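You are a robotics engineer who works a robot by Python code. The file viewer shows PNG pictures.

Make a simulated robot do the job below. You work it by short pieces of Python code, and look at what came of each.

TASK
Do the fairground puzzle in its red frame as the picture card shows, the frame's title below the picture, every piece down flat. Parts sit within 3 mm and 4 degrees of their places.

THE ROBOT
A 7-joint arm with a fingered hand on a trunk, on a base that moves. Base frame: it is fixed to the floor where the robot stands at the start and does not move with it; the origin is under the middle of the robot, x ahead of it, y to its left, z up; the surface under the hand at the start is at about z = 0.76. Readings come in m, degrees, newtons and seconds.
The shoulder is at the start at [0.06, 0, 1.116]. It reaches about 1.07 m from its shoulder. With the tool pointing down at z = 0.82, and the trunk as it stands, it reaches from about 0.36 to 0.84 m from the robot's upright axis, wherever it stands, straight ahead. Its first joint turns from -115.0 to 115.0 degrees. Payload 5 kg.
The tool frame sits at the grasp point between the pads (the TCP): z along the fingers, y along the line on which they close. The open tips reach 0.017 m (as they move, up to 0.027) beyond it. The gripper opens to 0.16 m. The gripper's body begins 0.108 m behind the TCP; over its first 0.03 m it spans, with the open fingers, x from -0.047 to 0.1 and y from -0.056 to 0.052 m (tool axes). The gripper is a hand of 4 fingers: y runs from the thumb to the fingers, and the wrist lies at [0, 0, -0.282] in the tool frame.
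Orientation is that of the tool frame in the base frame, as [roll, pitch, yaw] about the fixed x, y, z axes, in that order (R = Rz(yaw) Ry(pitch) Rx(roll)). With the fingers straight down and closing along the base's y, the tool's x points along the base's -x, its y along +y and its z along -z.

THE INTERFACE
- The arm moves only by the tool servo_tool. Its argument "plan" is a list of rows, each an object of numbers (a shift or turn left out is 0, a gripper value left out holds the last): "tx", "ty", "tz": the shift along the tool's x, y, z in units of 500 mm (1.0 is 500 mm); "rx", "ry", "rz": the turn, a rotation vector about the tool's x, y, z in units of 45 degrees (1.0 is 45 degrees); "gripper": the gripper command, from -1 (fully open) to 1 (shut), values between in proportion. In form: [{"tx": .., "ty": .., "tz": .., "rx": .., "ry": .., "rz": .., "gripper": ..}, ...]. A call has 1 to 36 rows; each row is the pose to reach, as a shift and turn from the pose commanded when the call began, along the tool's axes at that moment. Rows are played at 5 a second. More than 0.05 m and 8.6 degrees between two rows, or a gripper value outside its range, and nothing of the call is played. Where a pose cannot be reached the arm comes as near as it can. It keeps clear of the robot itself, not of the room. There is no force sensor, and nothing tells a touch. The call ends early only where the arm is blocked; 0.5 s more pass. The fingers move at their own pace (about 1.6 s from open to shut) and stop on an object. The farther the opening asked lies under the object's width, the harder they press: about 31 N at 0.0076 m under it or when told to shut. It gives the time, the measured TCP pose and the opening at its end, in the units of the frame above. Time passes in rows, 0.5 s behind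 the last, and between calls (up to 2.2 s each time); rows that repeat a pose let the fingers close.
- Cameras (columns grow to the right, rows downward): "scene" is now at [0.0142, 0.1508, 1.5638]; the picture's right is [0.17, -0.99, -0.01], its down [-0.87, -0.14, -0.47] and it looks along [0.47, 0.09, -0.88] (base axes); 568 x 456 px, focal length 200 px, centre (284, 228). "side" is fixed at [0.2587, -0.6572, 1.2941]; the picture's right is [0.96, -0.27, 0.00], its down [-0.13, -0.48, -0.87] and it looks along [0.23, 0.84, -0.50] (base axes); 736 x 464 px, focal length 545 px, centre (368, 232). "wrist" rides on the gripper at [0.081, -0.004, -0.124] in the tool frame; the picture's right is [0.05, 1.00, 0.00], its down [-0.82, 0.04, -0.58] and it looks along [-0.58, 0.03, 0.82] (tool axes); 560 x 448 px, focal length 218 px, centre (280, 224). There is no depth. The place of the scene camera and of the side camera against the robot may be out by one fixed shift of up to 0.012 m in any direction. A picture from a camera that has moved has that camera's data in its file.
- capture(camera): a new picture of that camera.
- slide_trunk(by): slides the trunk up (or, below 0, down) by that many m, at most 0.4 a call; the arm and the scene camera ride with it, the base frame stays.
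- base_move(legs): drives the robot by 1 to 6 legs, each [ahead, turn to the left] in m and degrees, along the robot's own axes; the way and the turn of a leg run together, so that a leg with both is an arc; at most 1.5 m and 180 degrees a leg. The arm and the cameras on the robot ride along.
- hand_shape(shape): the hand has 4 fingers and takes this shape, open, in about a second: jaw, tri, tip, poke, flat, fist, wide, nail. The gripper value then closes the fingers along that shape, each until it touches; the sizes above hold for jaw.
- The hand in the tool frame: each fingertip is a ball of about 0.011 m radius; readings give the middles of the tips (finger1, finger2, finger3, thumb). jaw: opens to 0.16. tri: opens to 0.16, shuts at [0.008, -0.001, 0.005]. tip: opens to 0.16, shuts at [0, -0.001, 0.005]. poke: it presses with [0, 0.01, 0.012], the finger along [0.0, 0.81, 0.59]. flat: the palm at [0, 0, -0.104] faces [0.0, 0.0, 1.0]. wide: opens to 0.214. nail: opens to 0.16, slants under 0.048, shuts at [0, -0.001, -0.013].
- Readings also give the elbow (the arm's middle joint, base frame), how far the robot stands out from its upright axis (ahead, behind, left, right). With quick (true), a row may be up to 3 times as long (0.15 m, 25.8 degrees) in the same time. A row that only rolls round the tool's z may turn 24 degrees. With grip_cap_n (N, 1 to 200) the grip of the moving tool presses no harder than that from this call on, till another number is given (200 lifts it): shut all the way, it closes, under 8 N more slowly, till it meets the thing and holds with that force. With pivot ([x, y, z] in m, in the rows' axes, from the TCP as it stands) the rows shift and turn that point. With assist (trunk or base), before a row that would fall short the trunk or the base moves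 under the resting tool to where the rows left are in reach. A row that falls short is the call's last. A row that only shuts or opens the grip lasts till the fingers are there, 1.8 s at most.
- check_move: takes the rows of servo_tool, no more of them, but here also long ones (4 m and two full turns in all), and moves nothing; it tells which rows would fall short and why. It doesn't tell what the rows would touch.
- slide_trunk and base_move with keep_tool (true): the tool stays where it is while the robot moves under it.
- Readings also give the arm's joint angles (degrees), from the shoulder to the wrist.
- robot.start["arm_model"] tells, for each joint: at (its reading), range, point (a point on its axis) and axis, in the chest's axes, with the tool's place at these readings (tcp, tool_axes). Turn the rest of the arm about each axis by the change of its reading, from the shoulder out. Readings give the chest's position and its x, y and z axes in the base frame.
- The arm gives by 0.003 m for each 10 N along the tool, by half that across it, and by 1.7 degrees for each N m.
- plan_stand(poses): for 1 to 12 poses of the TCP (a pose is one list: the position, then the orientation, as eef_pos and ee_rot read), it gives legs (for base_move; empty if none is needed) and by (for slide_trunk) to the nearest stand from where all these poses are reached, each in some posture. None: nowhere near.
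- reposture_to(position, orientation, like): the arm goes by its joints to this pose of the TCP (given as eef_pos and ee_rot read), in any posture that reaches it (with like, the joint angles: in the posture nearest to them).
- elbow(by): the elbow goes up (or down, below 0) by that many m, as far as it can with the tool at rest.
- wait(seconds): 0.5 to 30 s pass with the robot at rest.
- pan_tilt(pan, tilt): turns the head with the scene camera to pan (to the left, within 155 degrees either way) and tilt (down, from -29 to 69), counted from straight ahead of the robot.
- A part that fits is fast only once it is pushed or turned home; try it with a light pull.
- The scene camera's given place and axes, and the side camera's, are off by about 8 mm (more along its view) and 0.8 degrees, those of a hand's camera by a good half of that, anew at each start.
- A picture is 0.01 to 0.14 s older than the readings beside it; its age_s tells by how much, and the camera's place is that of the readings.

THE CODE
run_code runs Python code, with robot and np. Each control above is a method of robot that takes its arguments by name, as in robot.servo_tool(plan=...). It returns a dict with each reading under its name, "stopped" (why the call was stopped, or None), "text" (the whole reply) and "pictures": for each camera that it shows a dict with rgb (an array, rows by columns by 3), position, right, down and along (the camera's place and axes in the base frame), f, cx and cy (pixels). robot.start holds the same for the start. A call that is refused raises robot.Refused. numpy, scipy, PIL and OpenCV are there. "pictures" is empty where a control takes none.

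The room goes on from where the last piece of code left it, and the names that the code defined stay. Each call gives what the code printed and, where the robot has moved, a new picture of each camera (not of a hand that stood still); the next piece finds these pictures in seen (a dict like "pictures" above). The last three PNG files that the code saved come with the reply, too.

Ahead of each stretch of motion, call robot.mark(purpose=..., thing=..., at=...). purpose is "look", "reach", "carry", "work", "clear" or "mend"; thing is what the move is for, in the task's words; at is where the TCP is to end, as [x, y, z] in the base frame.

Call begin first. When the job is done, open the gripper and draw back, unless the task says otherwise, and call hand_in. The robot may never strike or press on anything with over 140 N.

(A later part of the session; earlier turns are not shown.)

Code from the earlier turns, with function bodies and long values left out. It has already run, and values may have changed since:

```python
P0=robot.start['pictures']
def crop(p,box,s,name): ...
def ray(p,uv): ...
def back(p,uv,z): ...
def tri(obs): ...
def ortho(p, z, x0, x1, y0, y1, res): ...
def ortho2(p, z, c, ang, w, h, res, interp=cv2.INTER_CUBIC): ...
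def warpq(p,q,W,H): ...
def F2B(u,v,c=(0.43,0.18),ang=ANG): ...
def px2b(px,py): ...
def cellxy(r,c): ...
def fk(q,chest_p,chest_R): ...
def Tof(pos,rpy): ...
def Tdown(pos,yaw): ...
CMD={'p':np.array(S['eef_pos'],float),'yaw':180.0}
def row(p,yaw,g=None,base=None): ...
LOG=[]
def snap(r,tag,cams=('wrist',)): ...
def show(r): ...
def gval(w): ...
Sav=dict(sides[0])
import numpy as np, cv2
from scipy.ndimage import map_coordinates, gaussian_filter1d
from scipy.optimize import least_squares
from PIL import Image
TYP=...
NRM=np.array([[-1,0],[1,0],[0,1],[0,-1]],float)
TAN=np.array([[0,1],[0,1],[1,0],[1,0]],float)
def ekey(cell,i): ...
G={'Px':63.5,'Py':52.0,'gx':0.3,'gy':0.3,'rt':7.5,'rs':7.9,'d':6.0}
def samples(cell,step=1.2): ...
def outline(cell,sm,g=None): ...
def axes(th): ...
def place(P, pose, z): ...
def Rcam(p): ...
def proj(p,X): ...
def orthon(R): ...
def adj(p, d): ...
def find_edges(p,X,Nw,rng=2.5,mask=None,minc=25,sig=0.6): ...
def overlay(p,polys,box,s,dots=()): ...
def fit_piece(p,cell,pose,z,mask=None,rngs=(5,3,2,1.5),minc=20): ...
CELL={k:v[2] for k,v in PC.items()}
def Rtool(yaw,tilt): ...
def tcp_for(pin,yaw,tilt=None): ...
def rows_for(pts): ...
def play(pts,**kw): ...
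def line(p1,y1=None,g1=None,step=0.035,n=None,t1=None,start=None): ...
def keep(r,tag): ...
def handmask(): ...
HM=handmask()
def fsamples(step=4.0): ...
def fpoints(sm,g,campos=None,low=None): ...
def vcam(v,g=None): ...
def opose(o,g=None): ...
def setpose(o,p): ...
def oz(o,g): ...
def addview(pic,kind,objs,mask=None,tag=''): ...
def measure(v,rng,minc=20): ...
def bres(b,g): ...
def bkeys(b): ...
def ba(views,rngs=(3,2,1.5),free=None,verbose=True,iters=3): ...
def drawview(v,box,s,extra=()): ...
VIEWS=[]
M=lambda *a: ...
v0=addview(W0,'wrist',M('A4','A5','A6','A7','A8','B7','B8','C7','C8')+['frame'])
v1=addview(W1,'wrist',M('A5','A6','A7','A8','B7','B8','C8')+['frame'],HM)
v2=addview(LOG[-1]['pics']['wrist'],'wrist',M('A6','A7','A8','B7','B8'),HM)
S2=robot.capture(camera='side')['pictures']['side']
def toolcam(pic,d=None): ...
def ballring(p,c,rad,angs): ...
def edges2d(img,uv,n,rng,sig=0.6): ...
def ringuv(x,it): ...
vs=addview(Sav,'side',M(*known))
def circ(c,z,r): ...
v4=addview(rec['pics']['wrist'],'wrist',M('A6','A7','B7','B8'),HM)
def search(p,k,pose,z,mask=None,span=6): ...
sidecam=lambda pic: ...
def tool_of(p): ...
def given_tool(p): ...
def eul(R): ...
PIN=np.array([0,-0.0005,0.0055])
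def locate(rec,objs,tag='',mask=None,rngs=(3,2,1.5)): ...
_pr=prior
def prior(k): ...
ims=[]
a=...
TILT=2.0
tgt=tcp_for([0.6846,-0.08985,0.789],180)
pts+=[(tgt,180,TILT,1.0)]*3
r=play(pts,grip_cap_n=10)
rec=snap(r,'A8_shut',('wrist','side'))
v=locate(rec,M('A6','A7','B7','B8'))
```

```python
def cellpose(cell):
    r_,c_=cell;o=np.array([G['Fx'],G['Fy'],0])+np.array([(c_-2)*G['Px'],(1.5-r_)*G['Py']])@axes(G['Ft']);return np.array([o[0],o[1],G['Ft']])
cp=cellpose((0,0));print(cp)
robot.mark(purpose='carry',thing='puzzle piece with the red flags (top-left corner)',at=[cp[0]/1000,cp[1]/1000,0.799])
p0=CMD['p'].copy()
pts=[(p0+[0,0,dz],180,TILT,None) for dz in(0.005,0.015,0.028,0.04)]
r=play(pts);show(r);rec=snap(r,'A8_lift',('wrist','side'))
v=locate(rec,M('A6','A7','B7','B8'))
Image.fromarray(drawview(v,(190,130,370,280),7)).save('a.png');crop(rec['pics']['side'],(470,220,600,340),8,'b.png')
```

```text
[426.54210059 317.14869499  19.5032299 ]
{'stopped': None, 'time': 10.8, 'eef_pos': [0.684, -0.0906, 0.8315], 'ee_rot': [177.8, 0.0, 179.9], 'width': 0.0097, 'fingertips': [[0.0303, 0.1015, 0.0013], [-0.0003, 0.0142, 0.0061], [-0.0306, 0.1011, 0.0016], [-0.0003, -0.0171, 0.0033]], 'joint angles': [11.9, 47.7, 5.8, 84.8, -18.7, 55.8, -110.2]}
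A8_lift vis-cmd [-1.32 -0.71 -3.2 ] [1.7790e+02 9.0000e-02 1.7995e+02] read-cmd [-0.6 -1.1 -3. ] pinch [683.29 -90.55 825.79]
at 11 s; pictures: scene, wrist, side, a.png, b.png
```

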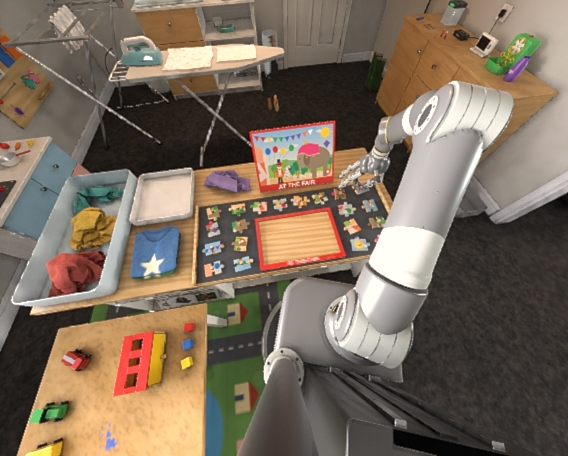

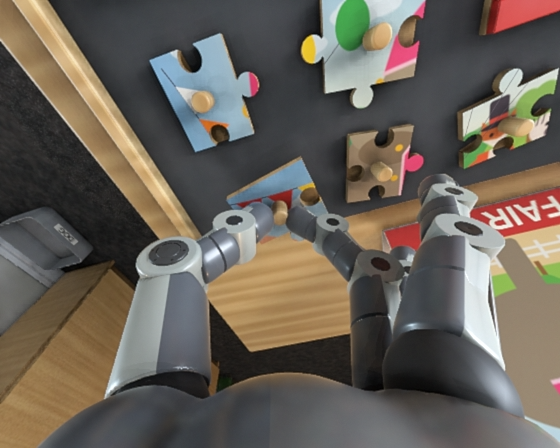

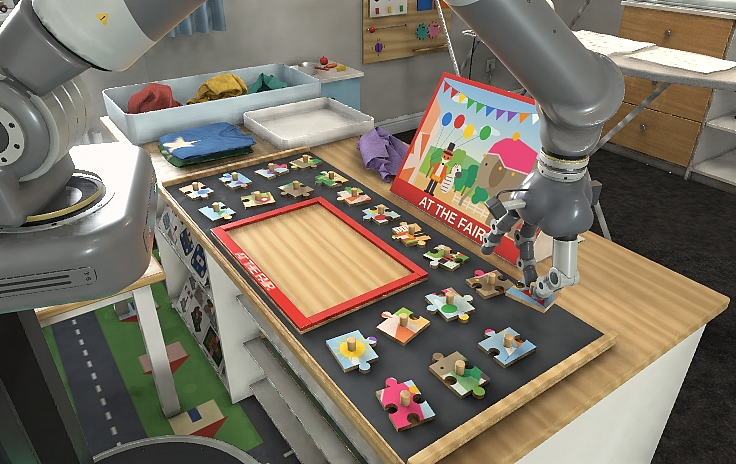

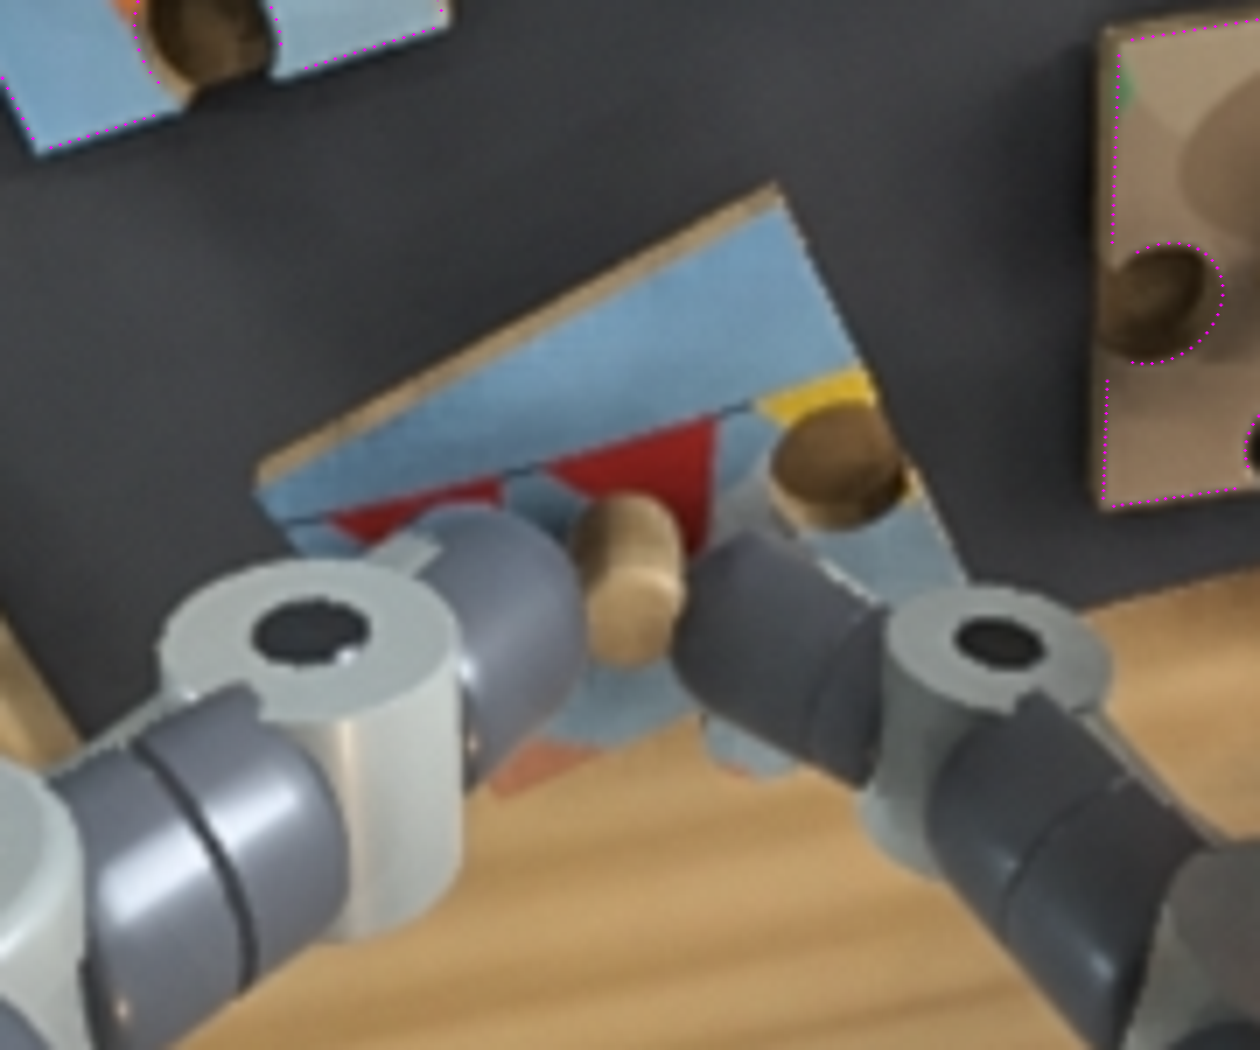

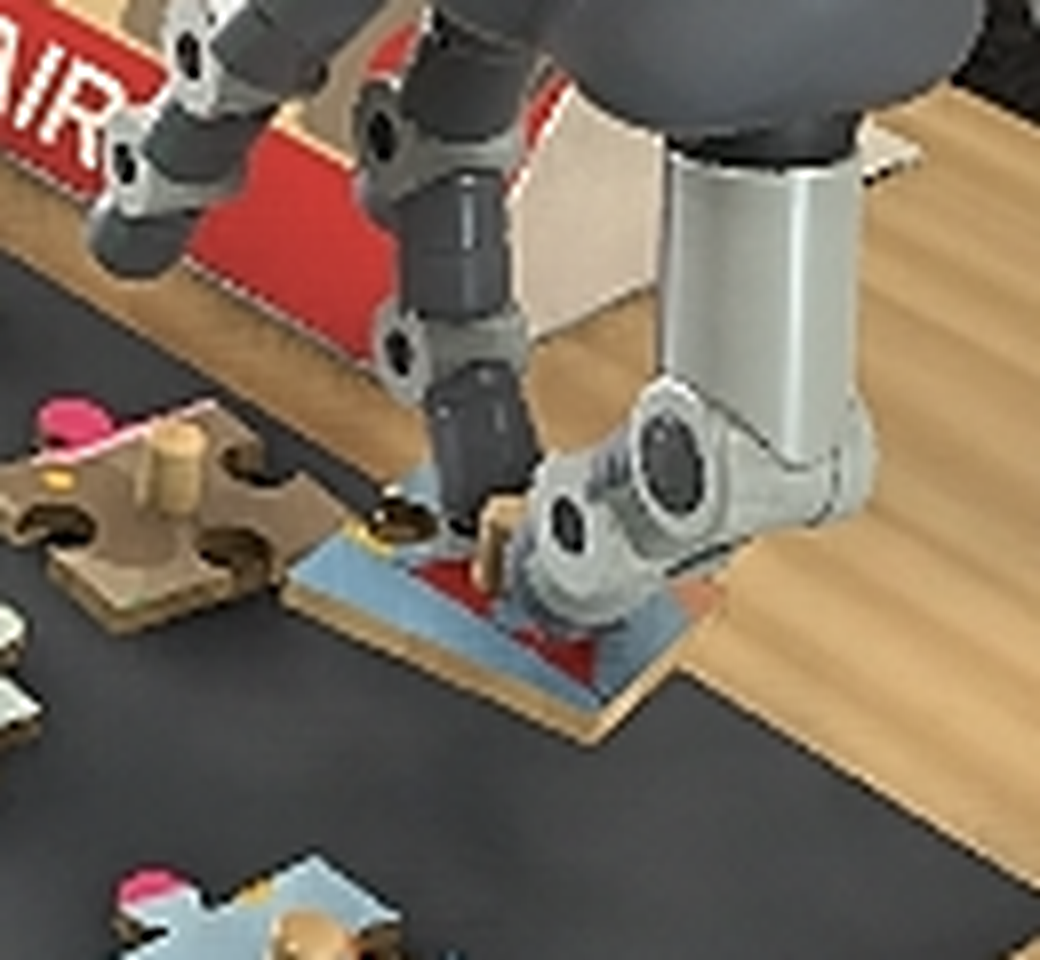

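```python
def FU(p): return axes(G['Ft'])[:,:2]@(np.asarray(p)[:2]*1000-[G['Fx'],G['Fy']])
def UF(u,v,z): return np.array([*(np.array([G['Fx'],G['Fy']])+np.array([u,v])@axes(G['Ft'])[:,:2]),z])/1000
HS=[((0,-0.02,0.004),0.017),((0,0.016,0.006),0.015),((0,-0.036,-0.021),0.017),((0,0.04,-0.017),0.015),((0,-0.058,-0.055),0.02),((0,0.06,-0.045),0.017),((0,-0.06,-0.1),0.02),((0.09,0,-0.13),0.03),((0,0,-0.14),0.065)]
SP=[((sx,y,z),rr) for sx in(-0.03,0.03) for y,z,rr in((0.101,0.0015,0.011),(0.112,-0.005,0.011),(0.122,-0.012,0.011),(0.105,-0.027,0.016),(0.085,-0.055,0.018))]
def card_clear(p,yaw,tilt):
    R=Rtool(yaw,tilt);m=9
    for c,rad in HS+SP:
        X=p+R@np.array(c);u,v=FU(X);z=X[2]*1000
        s=np.clip(((v-275)*140+(z-763)*240)/(140**2+240**2),0,1)
        d=np.linalg.norm([u-np.clip(u,-135,245),v-275-140*s,z-763-240*s])/1000-rad
        m=min(m,d)
    return m
def bez(P,n,ease=True):
    P=np.array(P,float);t=np.linspace(0,1,400)[:,None]
    from math import comb
    k=len(P)-1;return sum(comb(k,i)*(1-t)**(k-i)*t**i*P[i] for i in range(k+1))
def timed(C,yaws,tilts,g,step=0.03,dyaw=8.0,ramp=0.35):
    # C: dense path; rows spaced by the tighter of the two limits, with soft start and end
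    ds=np.maximum(np.linalg.norm(np.diff(C,axis=0),axis=1)/step,abs(np.diff(yaws))/dyaw);s=np.r_[0,np.cumsum(ds)];L=s[-1]
    n=max(2,int(np.ceil(L+1.6)));w=np.ones(n);w[0]=0.45;w[-1]=0.3
    if n>3:w[-2]=0.7
    q=np.cumsum(w)/w.sum()*L
    return [(np.array([np.interp(x,s,C[:,j]) for j in range(3)]),float(np.interp(x,s,yaws)),float(np.interp(x,s,tilts)),g) for x in q]
rec_shut=LOG[6]
print(fit_piece(vcam(rec_shut['view']),(0,0),opose(('mat','A8')),G['zm']))
C=bez([CMD['p'],CMD['p']+[-0.05,0.02,0.05],UF(100,20,900),UF(0,10,900)],0)
pts=timed(C,np.linspace(180,75,400),np.full(400,TILT),None);print(len(pts),min(card_clear(*q[:3]) for q in pts))
r=play(pts);show(r);rec=snap(r,'A8_mid',('wrist','side'))
```

```text
(array([ 684.58559036,  -89.62790889, -148.57223231]), np.float64(0.15017449996399823), 138)
16 0.05127995244554291
{'stopped': None, 'time': 14.5, 'eef_pos': [0.404, 0.1744, 0.8984], 'ee_rot': [178.0, -0.4, 75.3], 'width': 0.0096, 'fingertips': [[0.0303, 0.1015, 0.0013], [-0.0003, 0.0142, 0.0061], [-0.0306, 0.1011, 0.0016], [-0.0005, -0.0171, 0.0042]], 'joint angles': [-43.8, 14.7, -15.4, 132.1, -5.8, 37.7, 30.8]}
at 14 s; pictures: scene, wrist, side
```

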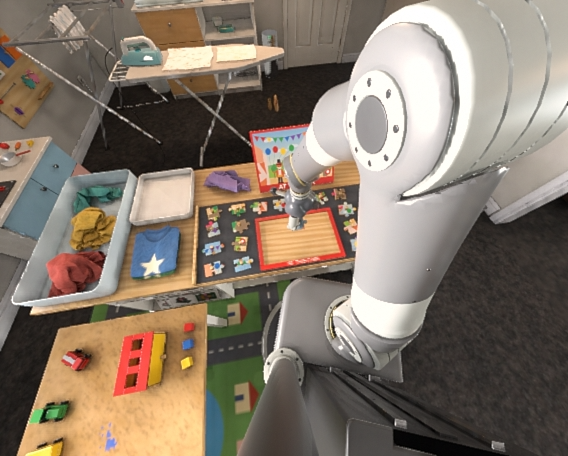

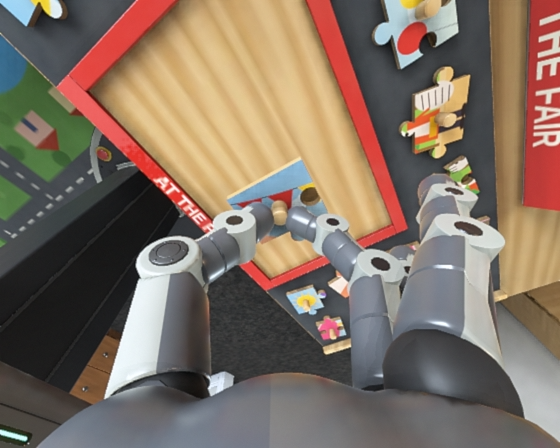

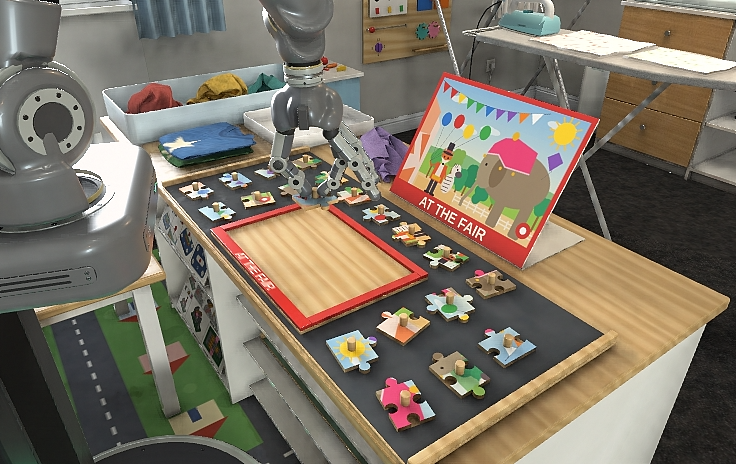

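```python
rec_mid=LOG[-1]
t=np.array([cp[0]/1000,cp[1]/1000,0.855])
C=bez([CMD['p'],(CMD['p']+t)/2+[0,0,0.02],t+[0,0,0.025],t],0)
pts=timed(C,np.interp(np.linspace(0,1,400),[0,0.85,1],[75,-11.9,-11.9]),np.full(400,TILT),None);print(len(pts),min(card_clear(*q[:3]) for q in pts))
r=play(pts);show(r);rec=snap(r,'A8_over',('wrist','side'))
crop(rec['pics']['wrist'],(0,0,560,448),2.6,'a.png')
```

```text
13 0.18338147694002602
{'stopped': None, 'time': 17.5, 'eef_pos': [0.428, 0.3176, 0.8533], 'ee_rot': [178.0, 0.0, -11.7], 'width': 0.0096, 'fingertips': [[0.0303, 0.1015, 0.0013], [-0.0003, 0.0142, 0.0061], [-0.0306, 0.1011, 0.0016], [-0.0005, -0.0171, 0.0042]], 'joint angles': [-67.8, 35.9, -30.6, 111.9, 11.9, 47.6, 112.0]}
at 18 s; pictures: scene, wrist, side, a.png
```

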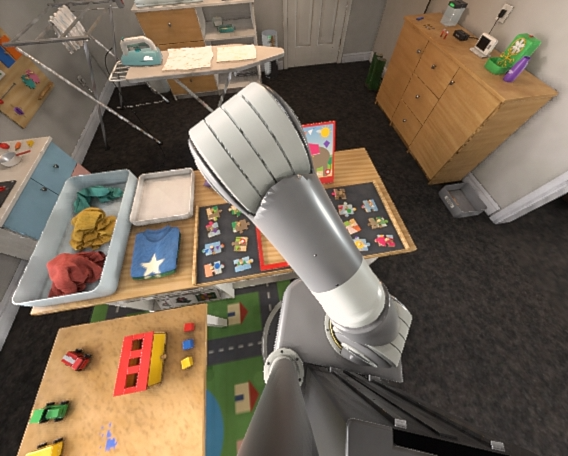

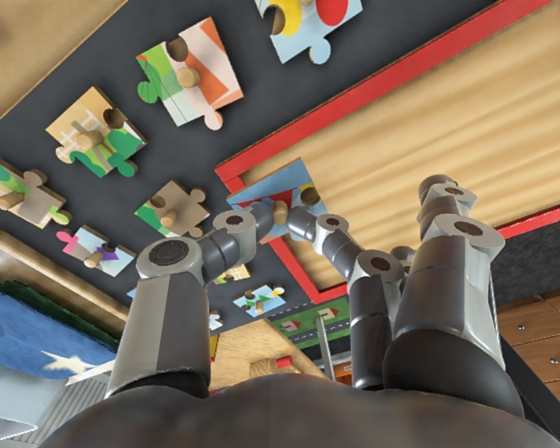

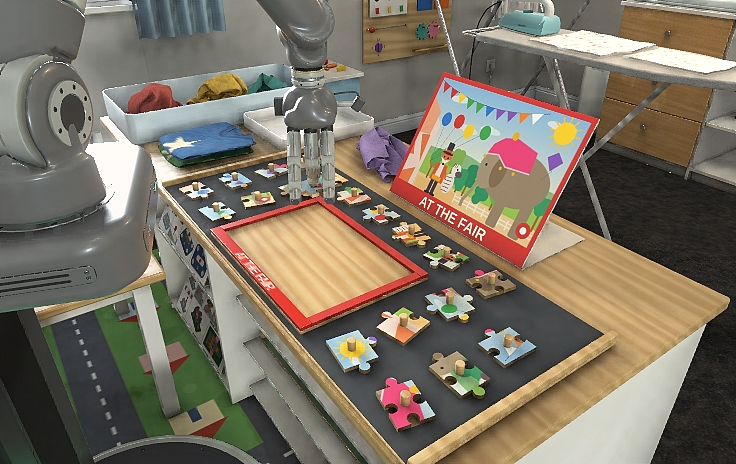

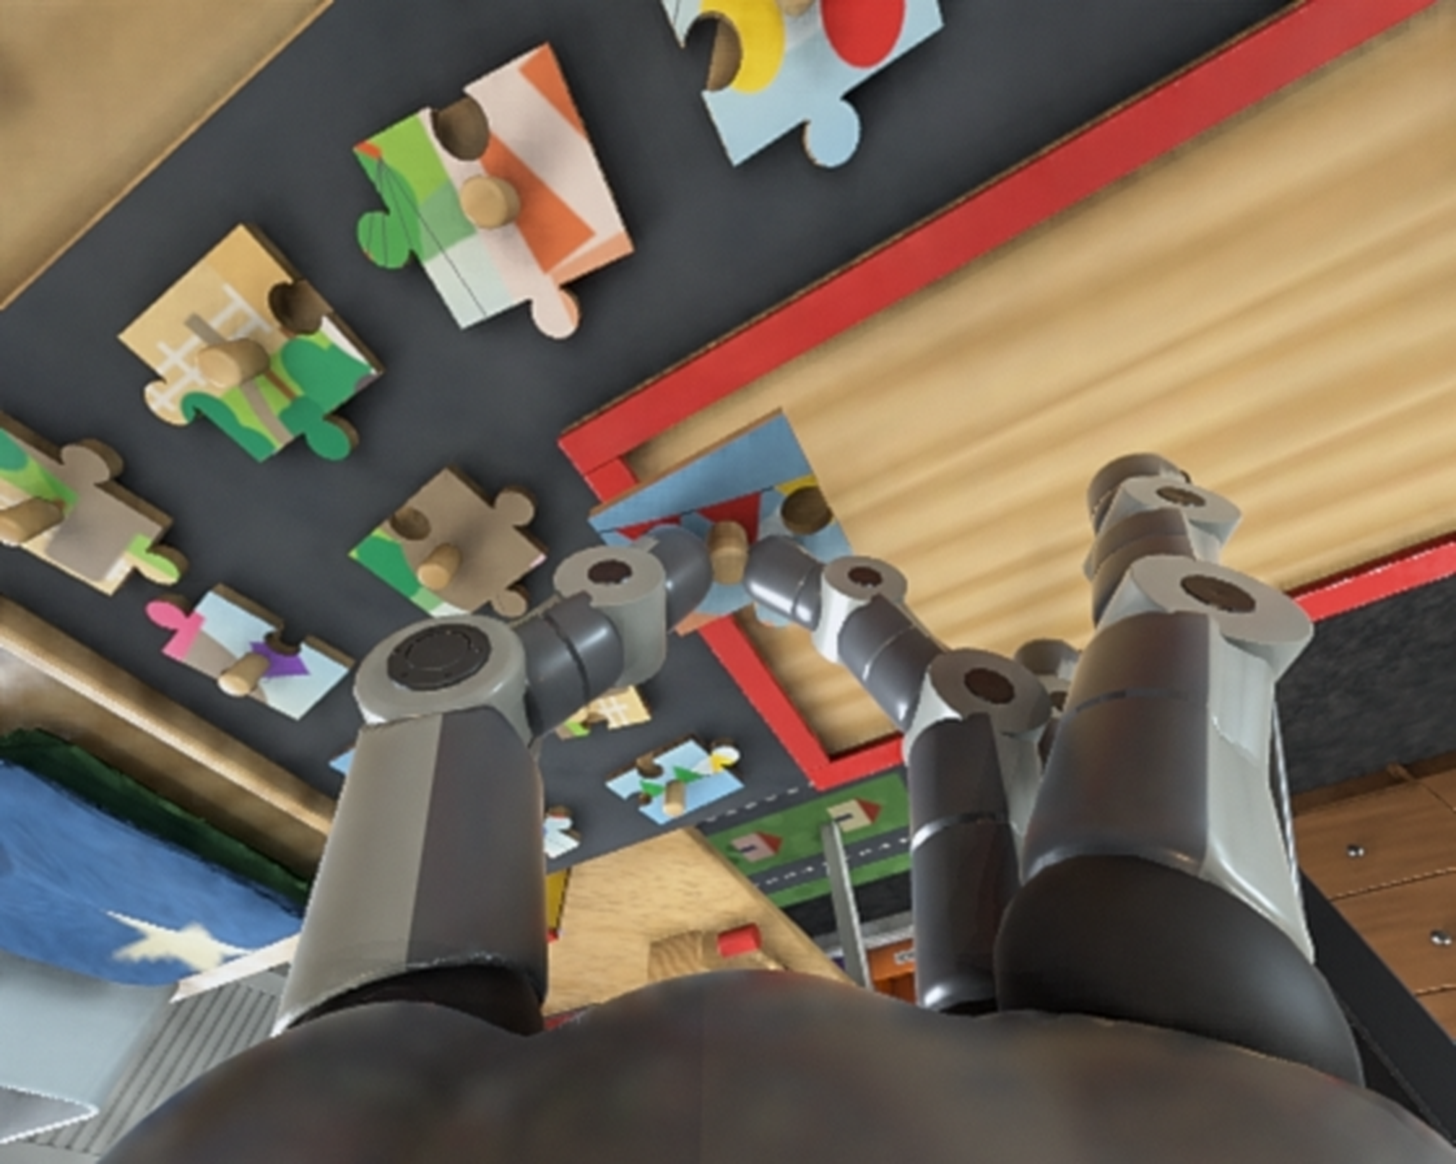

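```python
def polymask(polys,dil=2):
    m=np.zeros((448,560),np.uint8)
    for poly in polys: cv2.fillPoly(m,[np.array(poly,np.int32)],1)
    return cv2.dilate(m,np.ones((2*dil+1,)*2,np.uint8)).astype(bool)
HMC=polymask([[(275,205),(258,201),(238,209),(215,212),(211,230),(195,238),(170,234),(145,241),(134,262),(137,280),(105,395),(30,448),(560,448),(530,420),(508,365),(498,270),(508,235),(478,218),(480,193),(458,177),(432,172),(416,184),(414,243),(390,246),(365,248),(352,235),(347,217),(322,213),(303,204),(288,207),(287,230),(312,251),(347,285),(351,386),(280,371),(212,388),(211,283),(240,261),(259,247),(275,228)]])
def inhand_from(v,k,pose,z):
    # piece frame (u,v,w up) in the camera's axes
    p=vcam(v);Rp=np.vstack([axes(pose[2]),[0,0,1]]).T;Rc=orthon(Rcam(p))
    return dict(k=k,R=Rc@Rp,t=Rc@(np.array([pose[0],pose[1],z])/1000-p['position']))
def held_world(p,H):
    Rc=orthon(Rcam(p));return p['position']+Rc.T@H['t'],Rc.T@H['R']
def held_pts(p,H,dz=0,P=None):
    t,R=held_world(p,H);c=CELL[H['k']]
    if P is None:P=outline(c,samples(c))[0]
    return t+np.c_[P,np.full(len(P),dz)]@R.T/1000
def heldmask(H,pic):
    m=np.zeros((448,560),np.uint8);c=CELL[H['k']]
    rect=np.array([[-32,-26],[32,-26],[32,26],[-32,26.]])
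    groups=[rect]
    sm=samples(c);P,_=outline(c,sm)
    for i in range(4):
        if TYP[c][i]>0: groups.append(P[(sm[:,0]==i)&(sm[:,1]>0)])
    for P in groups:
        uv=np.vstack([proj(pic,held_pts(pic,H,dz,P)) for dz in(0,-6)])
        cv2.fillConvexPoly(m,cv2.convexHull(uv.astype(np.int32)),1)
    return cv2.dilate(m,np.ones((7,7),np.uint8)).astype(bool)|HMC
ps=fit_piece(vcam(rec_shut['view']),(0,0),opose(('mat','A8')),G['zm'],HMC);print(ps)
H=inhand_from(rec_shut['view'],'A8',ps[0],G['zm'])
HMH=heldmask(H,rec['pics']['wrist'])
rec_over=LOG[-1]
vm=locate(rec_mid,M('A4','A5','D2','D7','D8')+['frame'],mask=HMH,rngs=(5,3,2))
vo=locate(rec_over,M('A1','A2','A3','A4','B1','B2','D2')+['frame'],mask=HMH,rngs=(5,3,2))
for rr in LOG[5:8]: rr['view']['mask']=HM if rr is LOG[5] else HMH
VIEWS_USE=[v0,v1,v2,vs,v4,LOG[7]['view'],vm,vo]
bl,sd=ba(VIEWS_USE,(4,3,2,1.5,1.5),free=lambda k:k not in('wb',))
for v in VIEWS_USE: print([round(float(G[('c',v['id'],j)]),2) for j in range(6)])
Image.fromarray(drawview(vo,(0,0,560,340),2.8,[(held_pts(vcam(vo),H),(0,255,0))])).save('a.png')
Image.fromarray(drawview(vm,(0,0,560,360),2.8)).save('b.png')
```

```text
(array([ 684.52109531,  -89.57543233, -148.48850893]), np.float64(0.08880819911249616), 103)
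A8_mid vis-cmd [-0.09  2.75 -1.58] [177.98  -0.29  75.13] read-cmd [-1.   0.9 -1.6] pinch [404.65 176.35 892.9 ]
A8_over vis-cmd [ 2.64  1.55 -1.68] [ 1.7806e+02 -8.0000e-02  3.4846e+02] read-cmd [ 1.5  0.5 -1.7] pinch [429.25 319.   847.8 ]
med res 0.084
{('he', 0): (np.float64(0.43), np.float64(0.48)), ('he', 1): (np.float64(-3.92), np.float64(0.54)), ('he', 2): (np.float64(-7.13), np.float64(0.86)), ('he', 3): (np.float64(0.5), np.float64(0.04)), ('he', 4): (np.float64(-0.07), np.float64(0.09)), ('he', 5): (np.float64(-0.09), np.float64(0.13)), 'Px': (np.float64(63.94), np.float64(0.16)), 'Py': (np.float64(51.96), np.float64(0.14)), 'gx': (np.float64(0.44), np.float64(0.04)), 'gy': (np.float64(0.42), np.float64(0.04)), 'rt': (np.float64(7.3), np.float64(0.03)), 'rs': (np.float64(8.18), np.float64(0.03)), 'd': (np.float64(6.77), np.float64(0.03)), 'zm': (np.float64(773.76), np.float64(1.06)), ('bias', 'wrist'): (np.float64(0.16), np.float64(0.02)), 'Fx': (np.float64(394.52), np.float64(0.6)), 'Fy': (np.float64(167.87), np.float64(0.63)), 'Ft': (np.float64(19.79), np.float64(0.16)), 'Fw': (np.float64(320.72), np.float64(0.78)), 'Fh': (np.float64(208.8), np.float64(0.53)), 'wl': (np.float64(16.76), np.float64(0.12)), 'wt': (np.float64(15.99), np.float64(0.13)), 'zf': (np.float64(778.77), np.float64(1.06)), 'zb': (np.float64(779.15), np.float64(1.08)), ('bf', 'wrist'): (np.float64(-0.37), np.float64(0.08)), ('bias', 'side'): (np.float64(0.09), np.float64(0.01)), ('bf', 'side'): (np.float64(0.04), np.float64(0.08))}
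[-0.34, -0.48, -0.16, 0.02, -0.0, -0.08]
[-0.1, -0.05, -1.07, 0.04, 0.0, -0.04]
[0.46, 0.29, -0.65, -0.04, 0.05, 0.09]
[10.87, -5.68, 0.29, -0.45, -0.25, -0.21]
[-0.14, 0.17, 1.19, -0.01, -0.01, -0.01]
[-0.18, 0.23, 0.17, -0.04, -0.0, 0.03]
[0.07, -0.13, -0.6, 0.01, -0.08, 0.09]
[0.1, -0.52, 0.84, 0.04, 0.04, -0.09]
at 18 s; pictures: a.png, b.png
```

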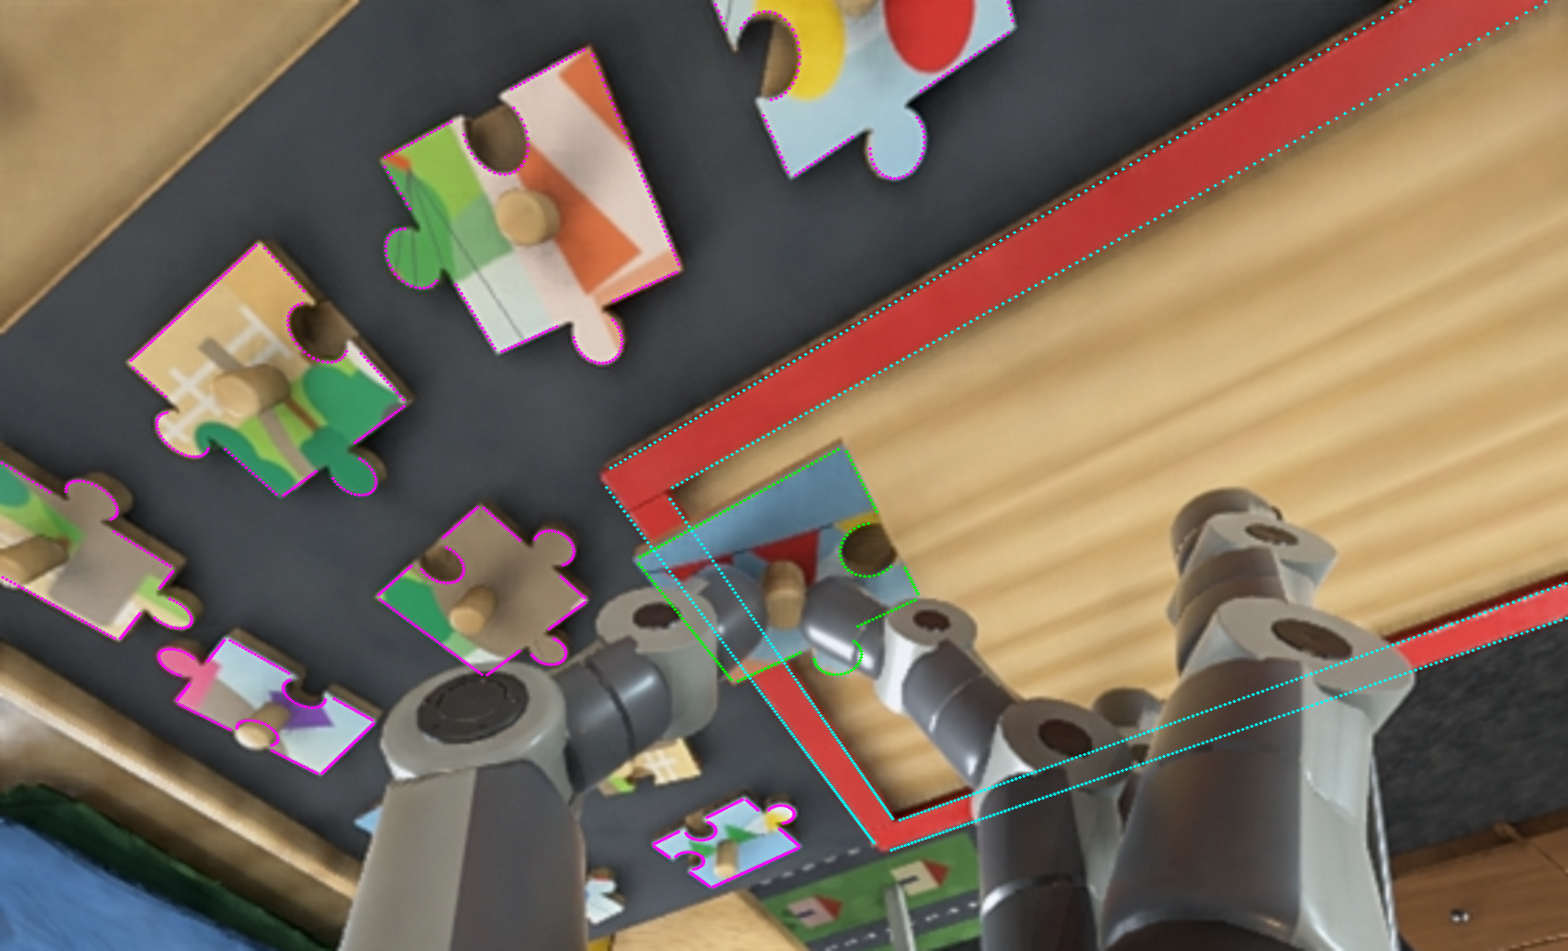

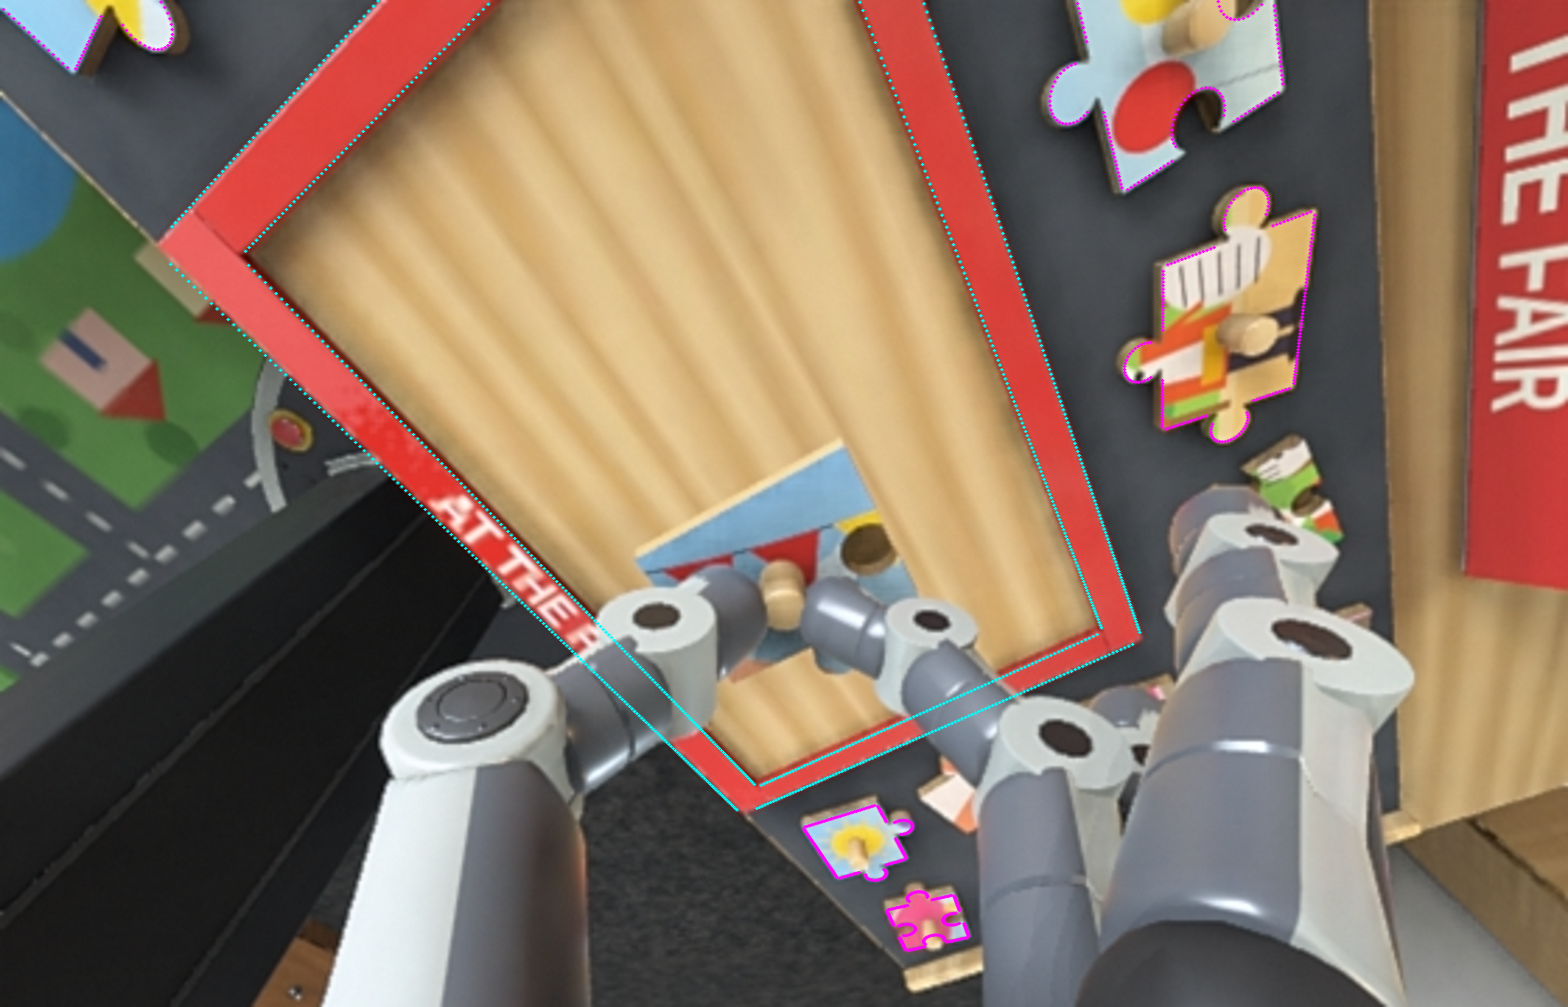

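```python
def fpoints(sm,g,campos=None,low=None):
    i=sm[:,0].astype(int);ring=sm[:,1];n=NRM[i]
    half=np.where(i<2,g['Fw']/2,g['Fh']/2)+ring*np.array([g['wl'],g['wl'],g['wt'],g['wb']])[i]
    P=n*half[:,None]+TAN[i]*sm[:,2:3];N=n*np.where(ring>0,1,-1)[:,None]
    X=place(P,(g['Fx'],g['Fy'],g['Ft']),g['zf']);Nw=N@axes(g['Ft'])
    if low is None:
        d=campos-X;tn=(d*Nw).sum(1)/d[:,2];return X,Nw,tn>0,tn
    return X
def wallpx(p,X,Nw,h=0.006):
    uv=proj(p,X);t=proj(p,X+np.cross([0,0,1.],Nw)*1e-4)-uv;t/=np.linalg.norm(t,axis=1)[:,None]
    n=np.stack([t[:,1],-t[:,0]],1);n*=np.sign(((proj(p,X+Nw*1e-4)-uv)*n).sum(1))[:,None]
    return ((proj(p,X-[0,0,h])-uv)*n).sum(1)
def knobmask(p,objs,shape):
    m=np.zeros(shape,np.uint8)
    for o in objs:
        if o=='frame':continue
        ps=opose(o);X=np.vstack([circ(ps,oz(o,G),6),circ(ps,oz(o,G)+16,6)])
        if ((X-p['position'])@p['along']).min()<0.02:continue
        cv2.fillConvexPoly(m,cv2.convexHull(np.clip(proj(p,X),-2000,2000).astype(np.int32)),1)
    return cv2.dilate(m,np.ones((5,5),np.uint8)).astype(bool)
def nbr(cell,i): return [(cell[0],cell[1]-1),(cell[0],cell[1]+1),(cell[0]-1,cell[1]),(cell[0]+1,cell[1])][i]
def measure(v,rng,minc=15):
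    p=vcam(v);bl=[];mask=knobmask(p,v['objs'],p['rgb'].shape[:2])
    if v['mask'] is not None: mask|=v['mask']
    filled=v.get('filled',set())
    for o in v['objs']:
        if o=='frame':
            sm=fsamples(3.0);X,Nw,low,tn=fpoints(sm,G,p['position'])
            e,n,ok,b=find_edges(p,X,Nw,min(rng,2.0) if rng<3 else rng,mask,minc)
            wp=wallpx(p,X,Nw);ok&=(wp<0)|(wp>3.0)
            ok&=~((sm[:,0]==3)&((sm[:,1]>0)|(abs(sm[:,2])<75)))
            for j,(i,ring,s) in enumerate(sm):
                if ring==0 and ok[j]:
                    for ds in(-3,3):
                        c=(int(np.clip((104-s-ds)//52,0,3)),0 if i==0 else 4) if i<2 else (0 if i==2 else 3,int(np.clip((s+ds+160)//64,0,4)))
                        if c in filled: ok[j]=False
            if ok.sum()>5: bl.append(dict(v=v,o=o,sm=sm[ok],e=e[ok],n=n[ok],low=low[ok],w=np.ones(ok.sum())))
        else:
            cell=CELL[o[1]];sm=samples(cell);P,N=outline(cell,sm);ps=opose(o);X=place(P,ps,oz(o,G));Nw=N@axes(ps[2])
            if ((X-p['position'])@p['along']).min()<0.03:continue
            e,n,ok,b=find_edges(p,X,Nw,rng,mask,minc)
            if o[0]=='put': ok&=np.isin(sm[:,0],[i for i in range(4) if TYP[cell][i] and nbr(cell,i) not in filled])
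            if ok.sum()>15:
                sc=np.linalg.norm(X.mean(0)-p['position'])*1000/p['f']
                bl.append(dict(v=v,o=o,sm=sm[ok],e=e[ok],n=n[ok],w=np.minimum(b[ok]/50,1)*min(1,np.sqrt(1.0/sc))))
    return bl
G['Px']=64.;G['Py']=52.;G[('bf','wrist')]=0.;G[('bf','side')]=0.
FIX={'Px','Py','wb','zb',('bf','wrist'),('bf','side')}
bl,sd=ba(VIEWS_USE,(2,1.5,1.5),free=lambda k:k not in FIX)
for b in bl:
    if b['o']=='frame':
        print(b['v']['id'],{(int(i),int(g)):round(float(np.median(b['r'][(b['sm'][:,0]==i)&(b['sm'][:,1]==g)])),2) for i,g in sorted(set(map(tuple,b['sm'][:,:2])))})
ims=[]
for k,v in(('A1',vo),('A2',vo),('A3',vo),('B1',vo),('B2',vo),('D2',vo),('A4',v0),('A4',vm),('A6',v4),('A6',v1),('C8',v0),('C7',v0)):
    o=opose(('mat',k));im=ortho2(vcam(v),G['zm']/1000,o[:2]/1000,o[2],0.096,0.084,0.00025).copy();cv2.putText(im,k+str(CELL[k]),(4,18),0,0.6,(255,255,0),2);ims.append(im)
Image.fromarray(np.vstack([np.hstack(ims[i:i+4]) for i in(0,4,8)])).save('a.png')
```

```text
med res 0.078
{('he', 0): (np.float64(0.34), np.float64(0.36)), ('he', 1): (np.float64(-3.88), np.float64(0.54)), ('he', 2): (np.float64(-7.09), np.float64(0.86)), ('he', 3): (np.float64(0.51), np.float64(0.04)), ('he', 4): (np.float64(-0.08), np.float64(0.09)), ('he', 5): (np.float64(-0.07), np.float64(0.13)), 'gx': (np.float64(0.43), np.float64(0.03)), 'gy': (np.float64(0.41), np.float64(0.03)), 'rt': (np.float64(7.31), np.float64(0.03)), 'rs': (np.float64(8.18), np.float64(0.03)), 'd': (np.float64(6.78), np.float64(0.02)), 'zm': (np.float64(773.56), np.float64(0.93)), ('bias', 'wrist'): (np.float64(0.15), np.float64(0.02)), 'Fx': (np.float64(394.36), np.float64(0.48)), 'Fy': (np.float64(167.87), np.float64(0.6)), 'Ft': (np.float64(19.74), np.float64(0.16)), 'Fw': (np.float64(321.31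), np.float64(0.3)), 'Fh': (np.float64(209.35), np.float64(0.22)), 'wl': (np.float64(15.87), np.float64(0.09)), 'wt': (np.float64(15.45), np.float64(0.12)), 'zf': (np.float64(779.08), np.float64(0.93)), ('bias', 'side'): (np.float64(0.08), np.float64(0.01))}
0 {(1, 0): 0.24, (2, 1): -0.0}
1 {(1, 0): 0.47, (1, 1): 0.74, (2, 1): 0.02}
3 {(0, 1): -0.05, (1, 0): -0.0, (1, 1): 0.12, (2, 1): 0.03, (3, 0): -0.0}
10 {(0, 0): -0.15, (0, 1): -0.03, (1, 1): 0.05, (2, 1): -0.01, (3, 0): 0.01}
11 {(0, 1): 0.02, (2, 0): 0.03, (3, 0): 0.05}
at 18 s; pictures: a.png
```

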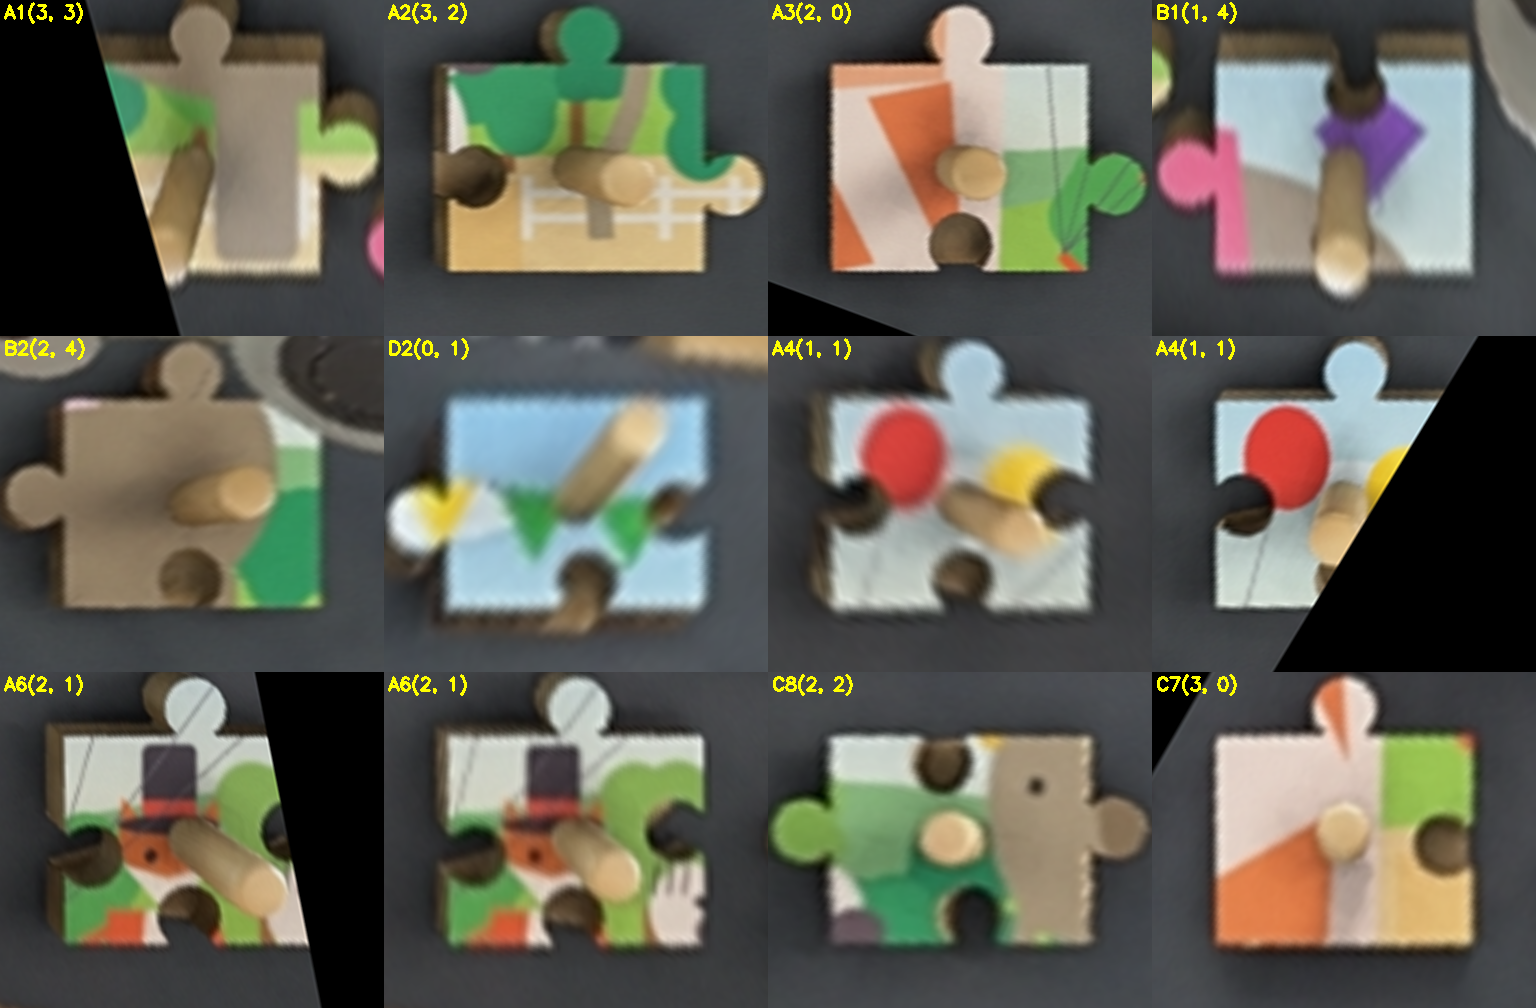

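```python
G['zp']=G['zm']+5.3
def relocate(v):
    ba([v],(2,1.5),free=lambda k:k[0]=='c',verbose=False);v['tool']=tool_of(vcam(v))
def get_H(rec,k):
    v=rec['view'];ps=fit_piece(vcam(v),CELL[k],opose(('mat',k)),G['zm'],HMC,rngs=(3,2,1.5,1.5),minc=12)
    H=inhand_from(v,k,ps[0],G['zm']);H['pic']=v['pic'];H['pose']=ps[0]
    tc=toolcam(v['pic']);t,R=held_world(tc,H)
    print('in hand: tool frame',(t*1000).round(2),'fit',ps[1:], 'moved',(ps[0]-opose(('mat',k))).round(2));return H
def heldtex(pic,H,res=0.3):
    us=(np.arange(260)-129.5)*res;P=np.stack(np.meshgrid(us,-us),-1).reshape(-1,2)
    uv=(proj(pic,held_pts(pic,H,0,P))-0.5).astype(np.float32).reshape(260,260,2)
    return cv2.remap(pic['rgb'],uv[...,0],uv[...,1],cv2.INTER_CUBIC),uv,P.reshape(260,260,2)
def slip(pic,H):
    a,uv,P=heldtex(H['pic'],H);b,_,_=heldtex(pic,H);c=CELL[H['k']]
    km=np.zeros((448,560),np.uint8);t=np.linspace(0,6.3,20);K=np.c_[6.5*np.cos(t),6.5*np.sin(t)]
    cv2.fillConvexPoly(km,cv2.convexHull(np.vstack([proj(pic,held_pts(pic,H,dz,K)) for dz in(0,16)]).astype(np.int32)),1)
    m=~cv2.remap(HMC.astype(np.uint8),uv[...,0],uv[...,1],cv2.INTER_NEAREST).astype(bool)&(abs(P[...,0])<30)&(abs(P[...,1])<24)
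    def feat(x):
        x=np.log(x.astype(np.float32)+20);return cv2.GaussianBlur(x,(0,0),1.5)-cv2.GaussianBlur(x,(0,0),7)
    for i in range(4):
        if TYP[c][i]<0:
            cen=NRM[i]*((32 if i<2 else 26)-G['d'])+TAN[i]*G[ekey(c,i)];m&=np.linalg.norm(P-cen,axis=2)>7.0
    m=cv2.erode(m.astype(np.uint8),np.ones((5,5),np.uint8)).astype(bool)
    fa,fb=feat(a),feat(b);yy,xx=np.nonzero(m);A=fa[yy,xx]
    def f(x):
        th=np.radians(x[2]);X=129.5+np.cos(th)*(xx-129.5)+np.sin(th)*(yy-129.5)+x[0]/0.3;Y=129.5-np.sin(th)*(xx-129.5)+np.cos(th)*(yy-129.5)-x[1]/0.3
        return (np.stack([map_coordinates(fb[...,j],[Y,X],order=1) for j in range(3)],1)*x[3]-A).ravel()
    s=least_squares(f,[0.01,0.01,0.01,1],loss='soft_l1',f_scale=0.03,diff_step=None,x_scale=1.0)
    return s.x[:3]
def held_err(v,H,tgt):
    t,R=held_world(vcam(v),H);th=np.degrees(np.arctan2(R[1,1],R[0,1]))
    d=np.array([tgt[0]-t[0]*1000,tgt[1]-t[1]*1000]);dth=(tgt[2]-th+180)%360-180
    print('to go (u,v)',(axes(G['Ft'])[:,:2]@d).round(2),'turn',round(dth,2),'piece top over seat',round(t[2]*1000-G['zp'],2),'lean u,v',np.degrees(R[2,:2]).round(2))
    return d,dth,t[2]*1000-G['zp']
for rr in LOG[5:8]: relocate(rr['view'])
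setpose(('mat','A8'),fit_piece(vcam(v4),(0,0),opose(('mat','A8')),G['zm'],HM)[0])
H=get_H(rec_shut,'A8');H0=H
print('slip',slip(vo['pic'],H),slip(vm['pic'],H))
cp=cellpose((0,0));d,dth,h=held_err(vo,H,cp)
tgt=CMD['p']+np.r_[d,9.0-h]/1000;yaw=CMD['yaw']+dth
p0=CMD['p'].copy()
pts=[(np.r_[p0[:2]+(tgt[:2]-p0[:2])*a,tgt[2]+(p0[2]-tgt[2])*b],CMD['yaw']+dth*a,TILT,None) for a,b in((0.6,0.7),(1,0.35),(1,0.12),(1,0.03),(1,0))]
r=play(pts);show(r);rec=snap(r,'A8_near',('wrist','side'))
v=locate(rec,M('A1','A2','A3','A4','B1','B2','D2')+['frame'],mask=HMH);print('slip',slip(v['pic'],H));d,dth,h=held_err(v,H,cp)
Image.fromarray(drawview(v,(190,110,370,280),7,[(held_pts(vcam(v),H),(0,255,0)),(held_pts(vcam(v),H,-6),(255,255,0))])).save('a.png')
```

```text
in hand: tool frame [ 1.91 -0.84 20.84] fit (np.float64(0.0794429258513264), 105) moved [-0.07  0.24  0.4 ]
slip [0.09297074 0.03079773 0.06587949] [0.05325361 0.00791903 0.00065821]
to go (u,v) [ 0.16 -4.29] turn -0.49 piece top over seat 54.33 lean u,v [-0.14  0.48]
{'stopped': None, 'time': 18.8, 'eef_pos': [0.4235, 0.3182, 0.8086], 'ee_rot': [178.1, -0.1, -12.2], 'width': 0.0096, 'fingertips': [[0.0303, 0.1015, 0.0013], [-0.0003, 0.0142, 0.0061], [-0.0306, 0.1011, 0.0016], [-0.0003, -0.0168, 0.003]], 'joint angles': [-65.8, 40.4, -27.7, 112.5, 17.1, 41.8, 111.5]}
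A8_near vis-cmd [-0.04 -0.3  -0.  ] [1.7806e+02 2.0000e-02 3.4781e+02] read-cmd [ 0.9  2.7 -1.1] pinch [422.58 315.55 804.15]
slip [0.14019823 0.03757259 0.13065308]
to go (u,v) [0.31 0.04] turn 0.1 piece top over seat 9.94 lean u,v [-0.25  0.49]
at 19 s; pictures: scene, wrist, side, a.png
```

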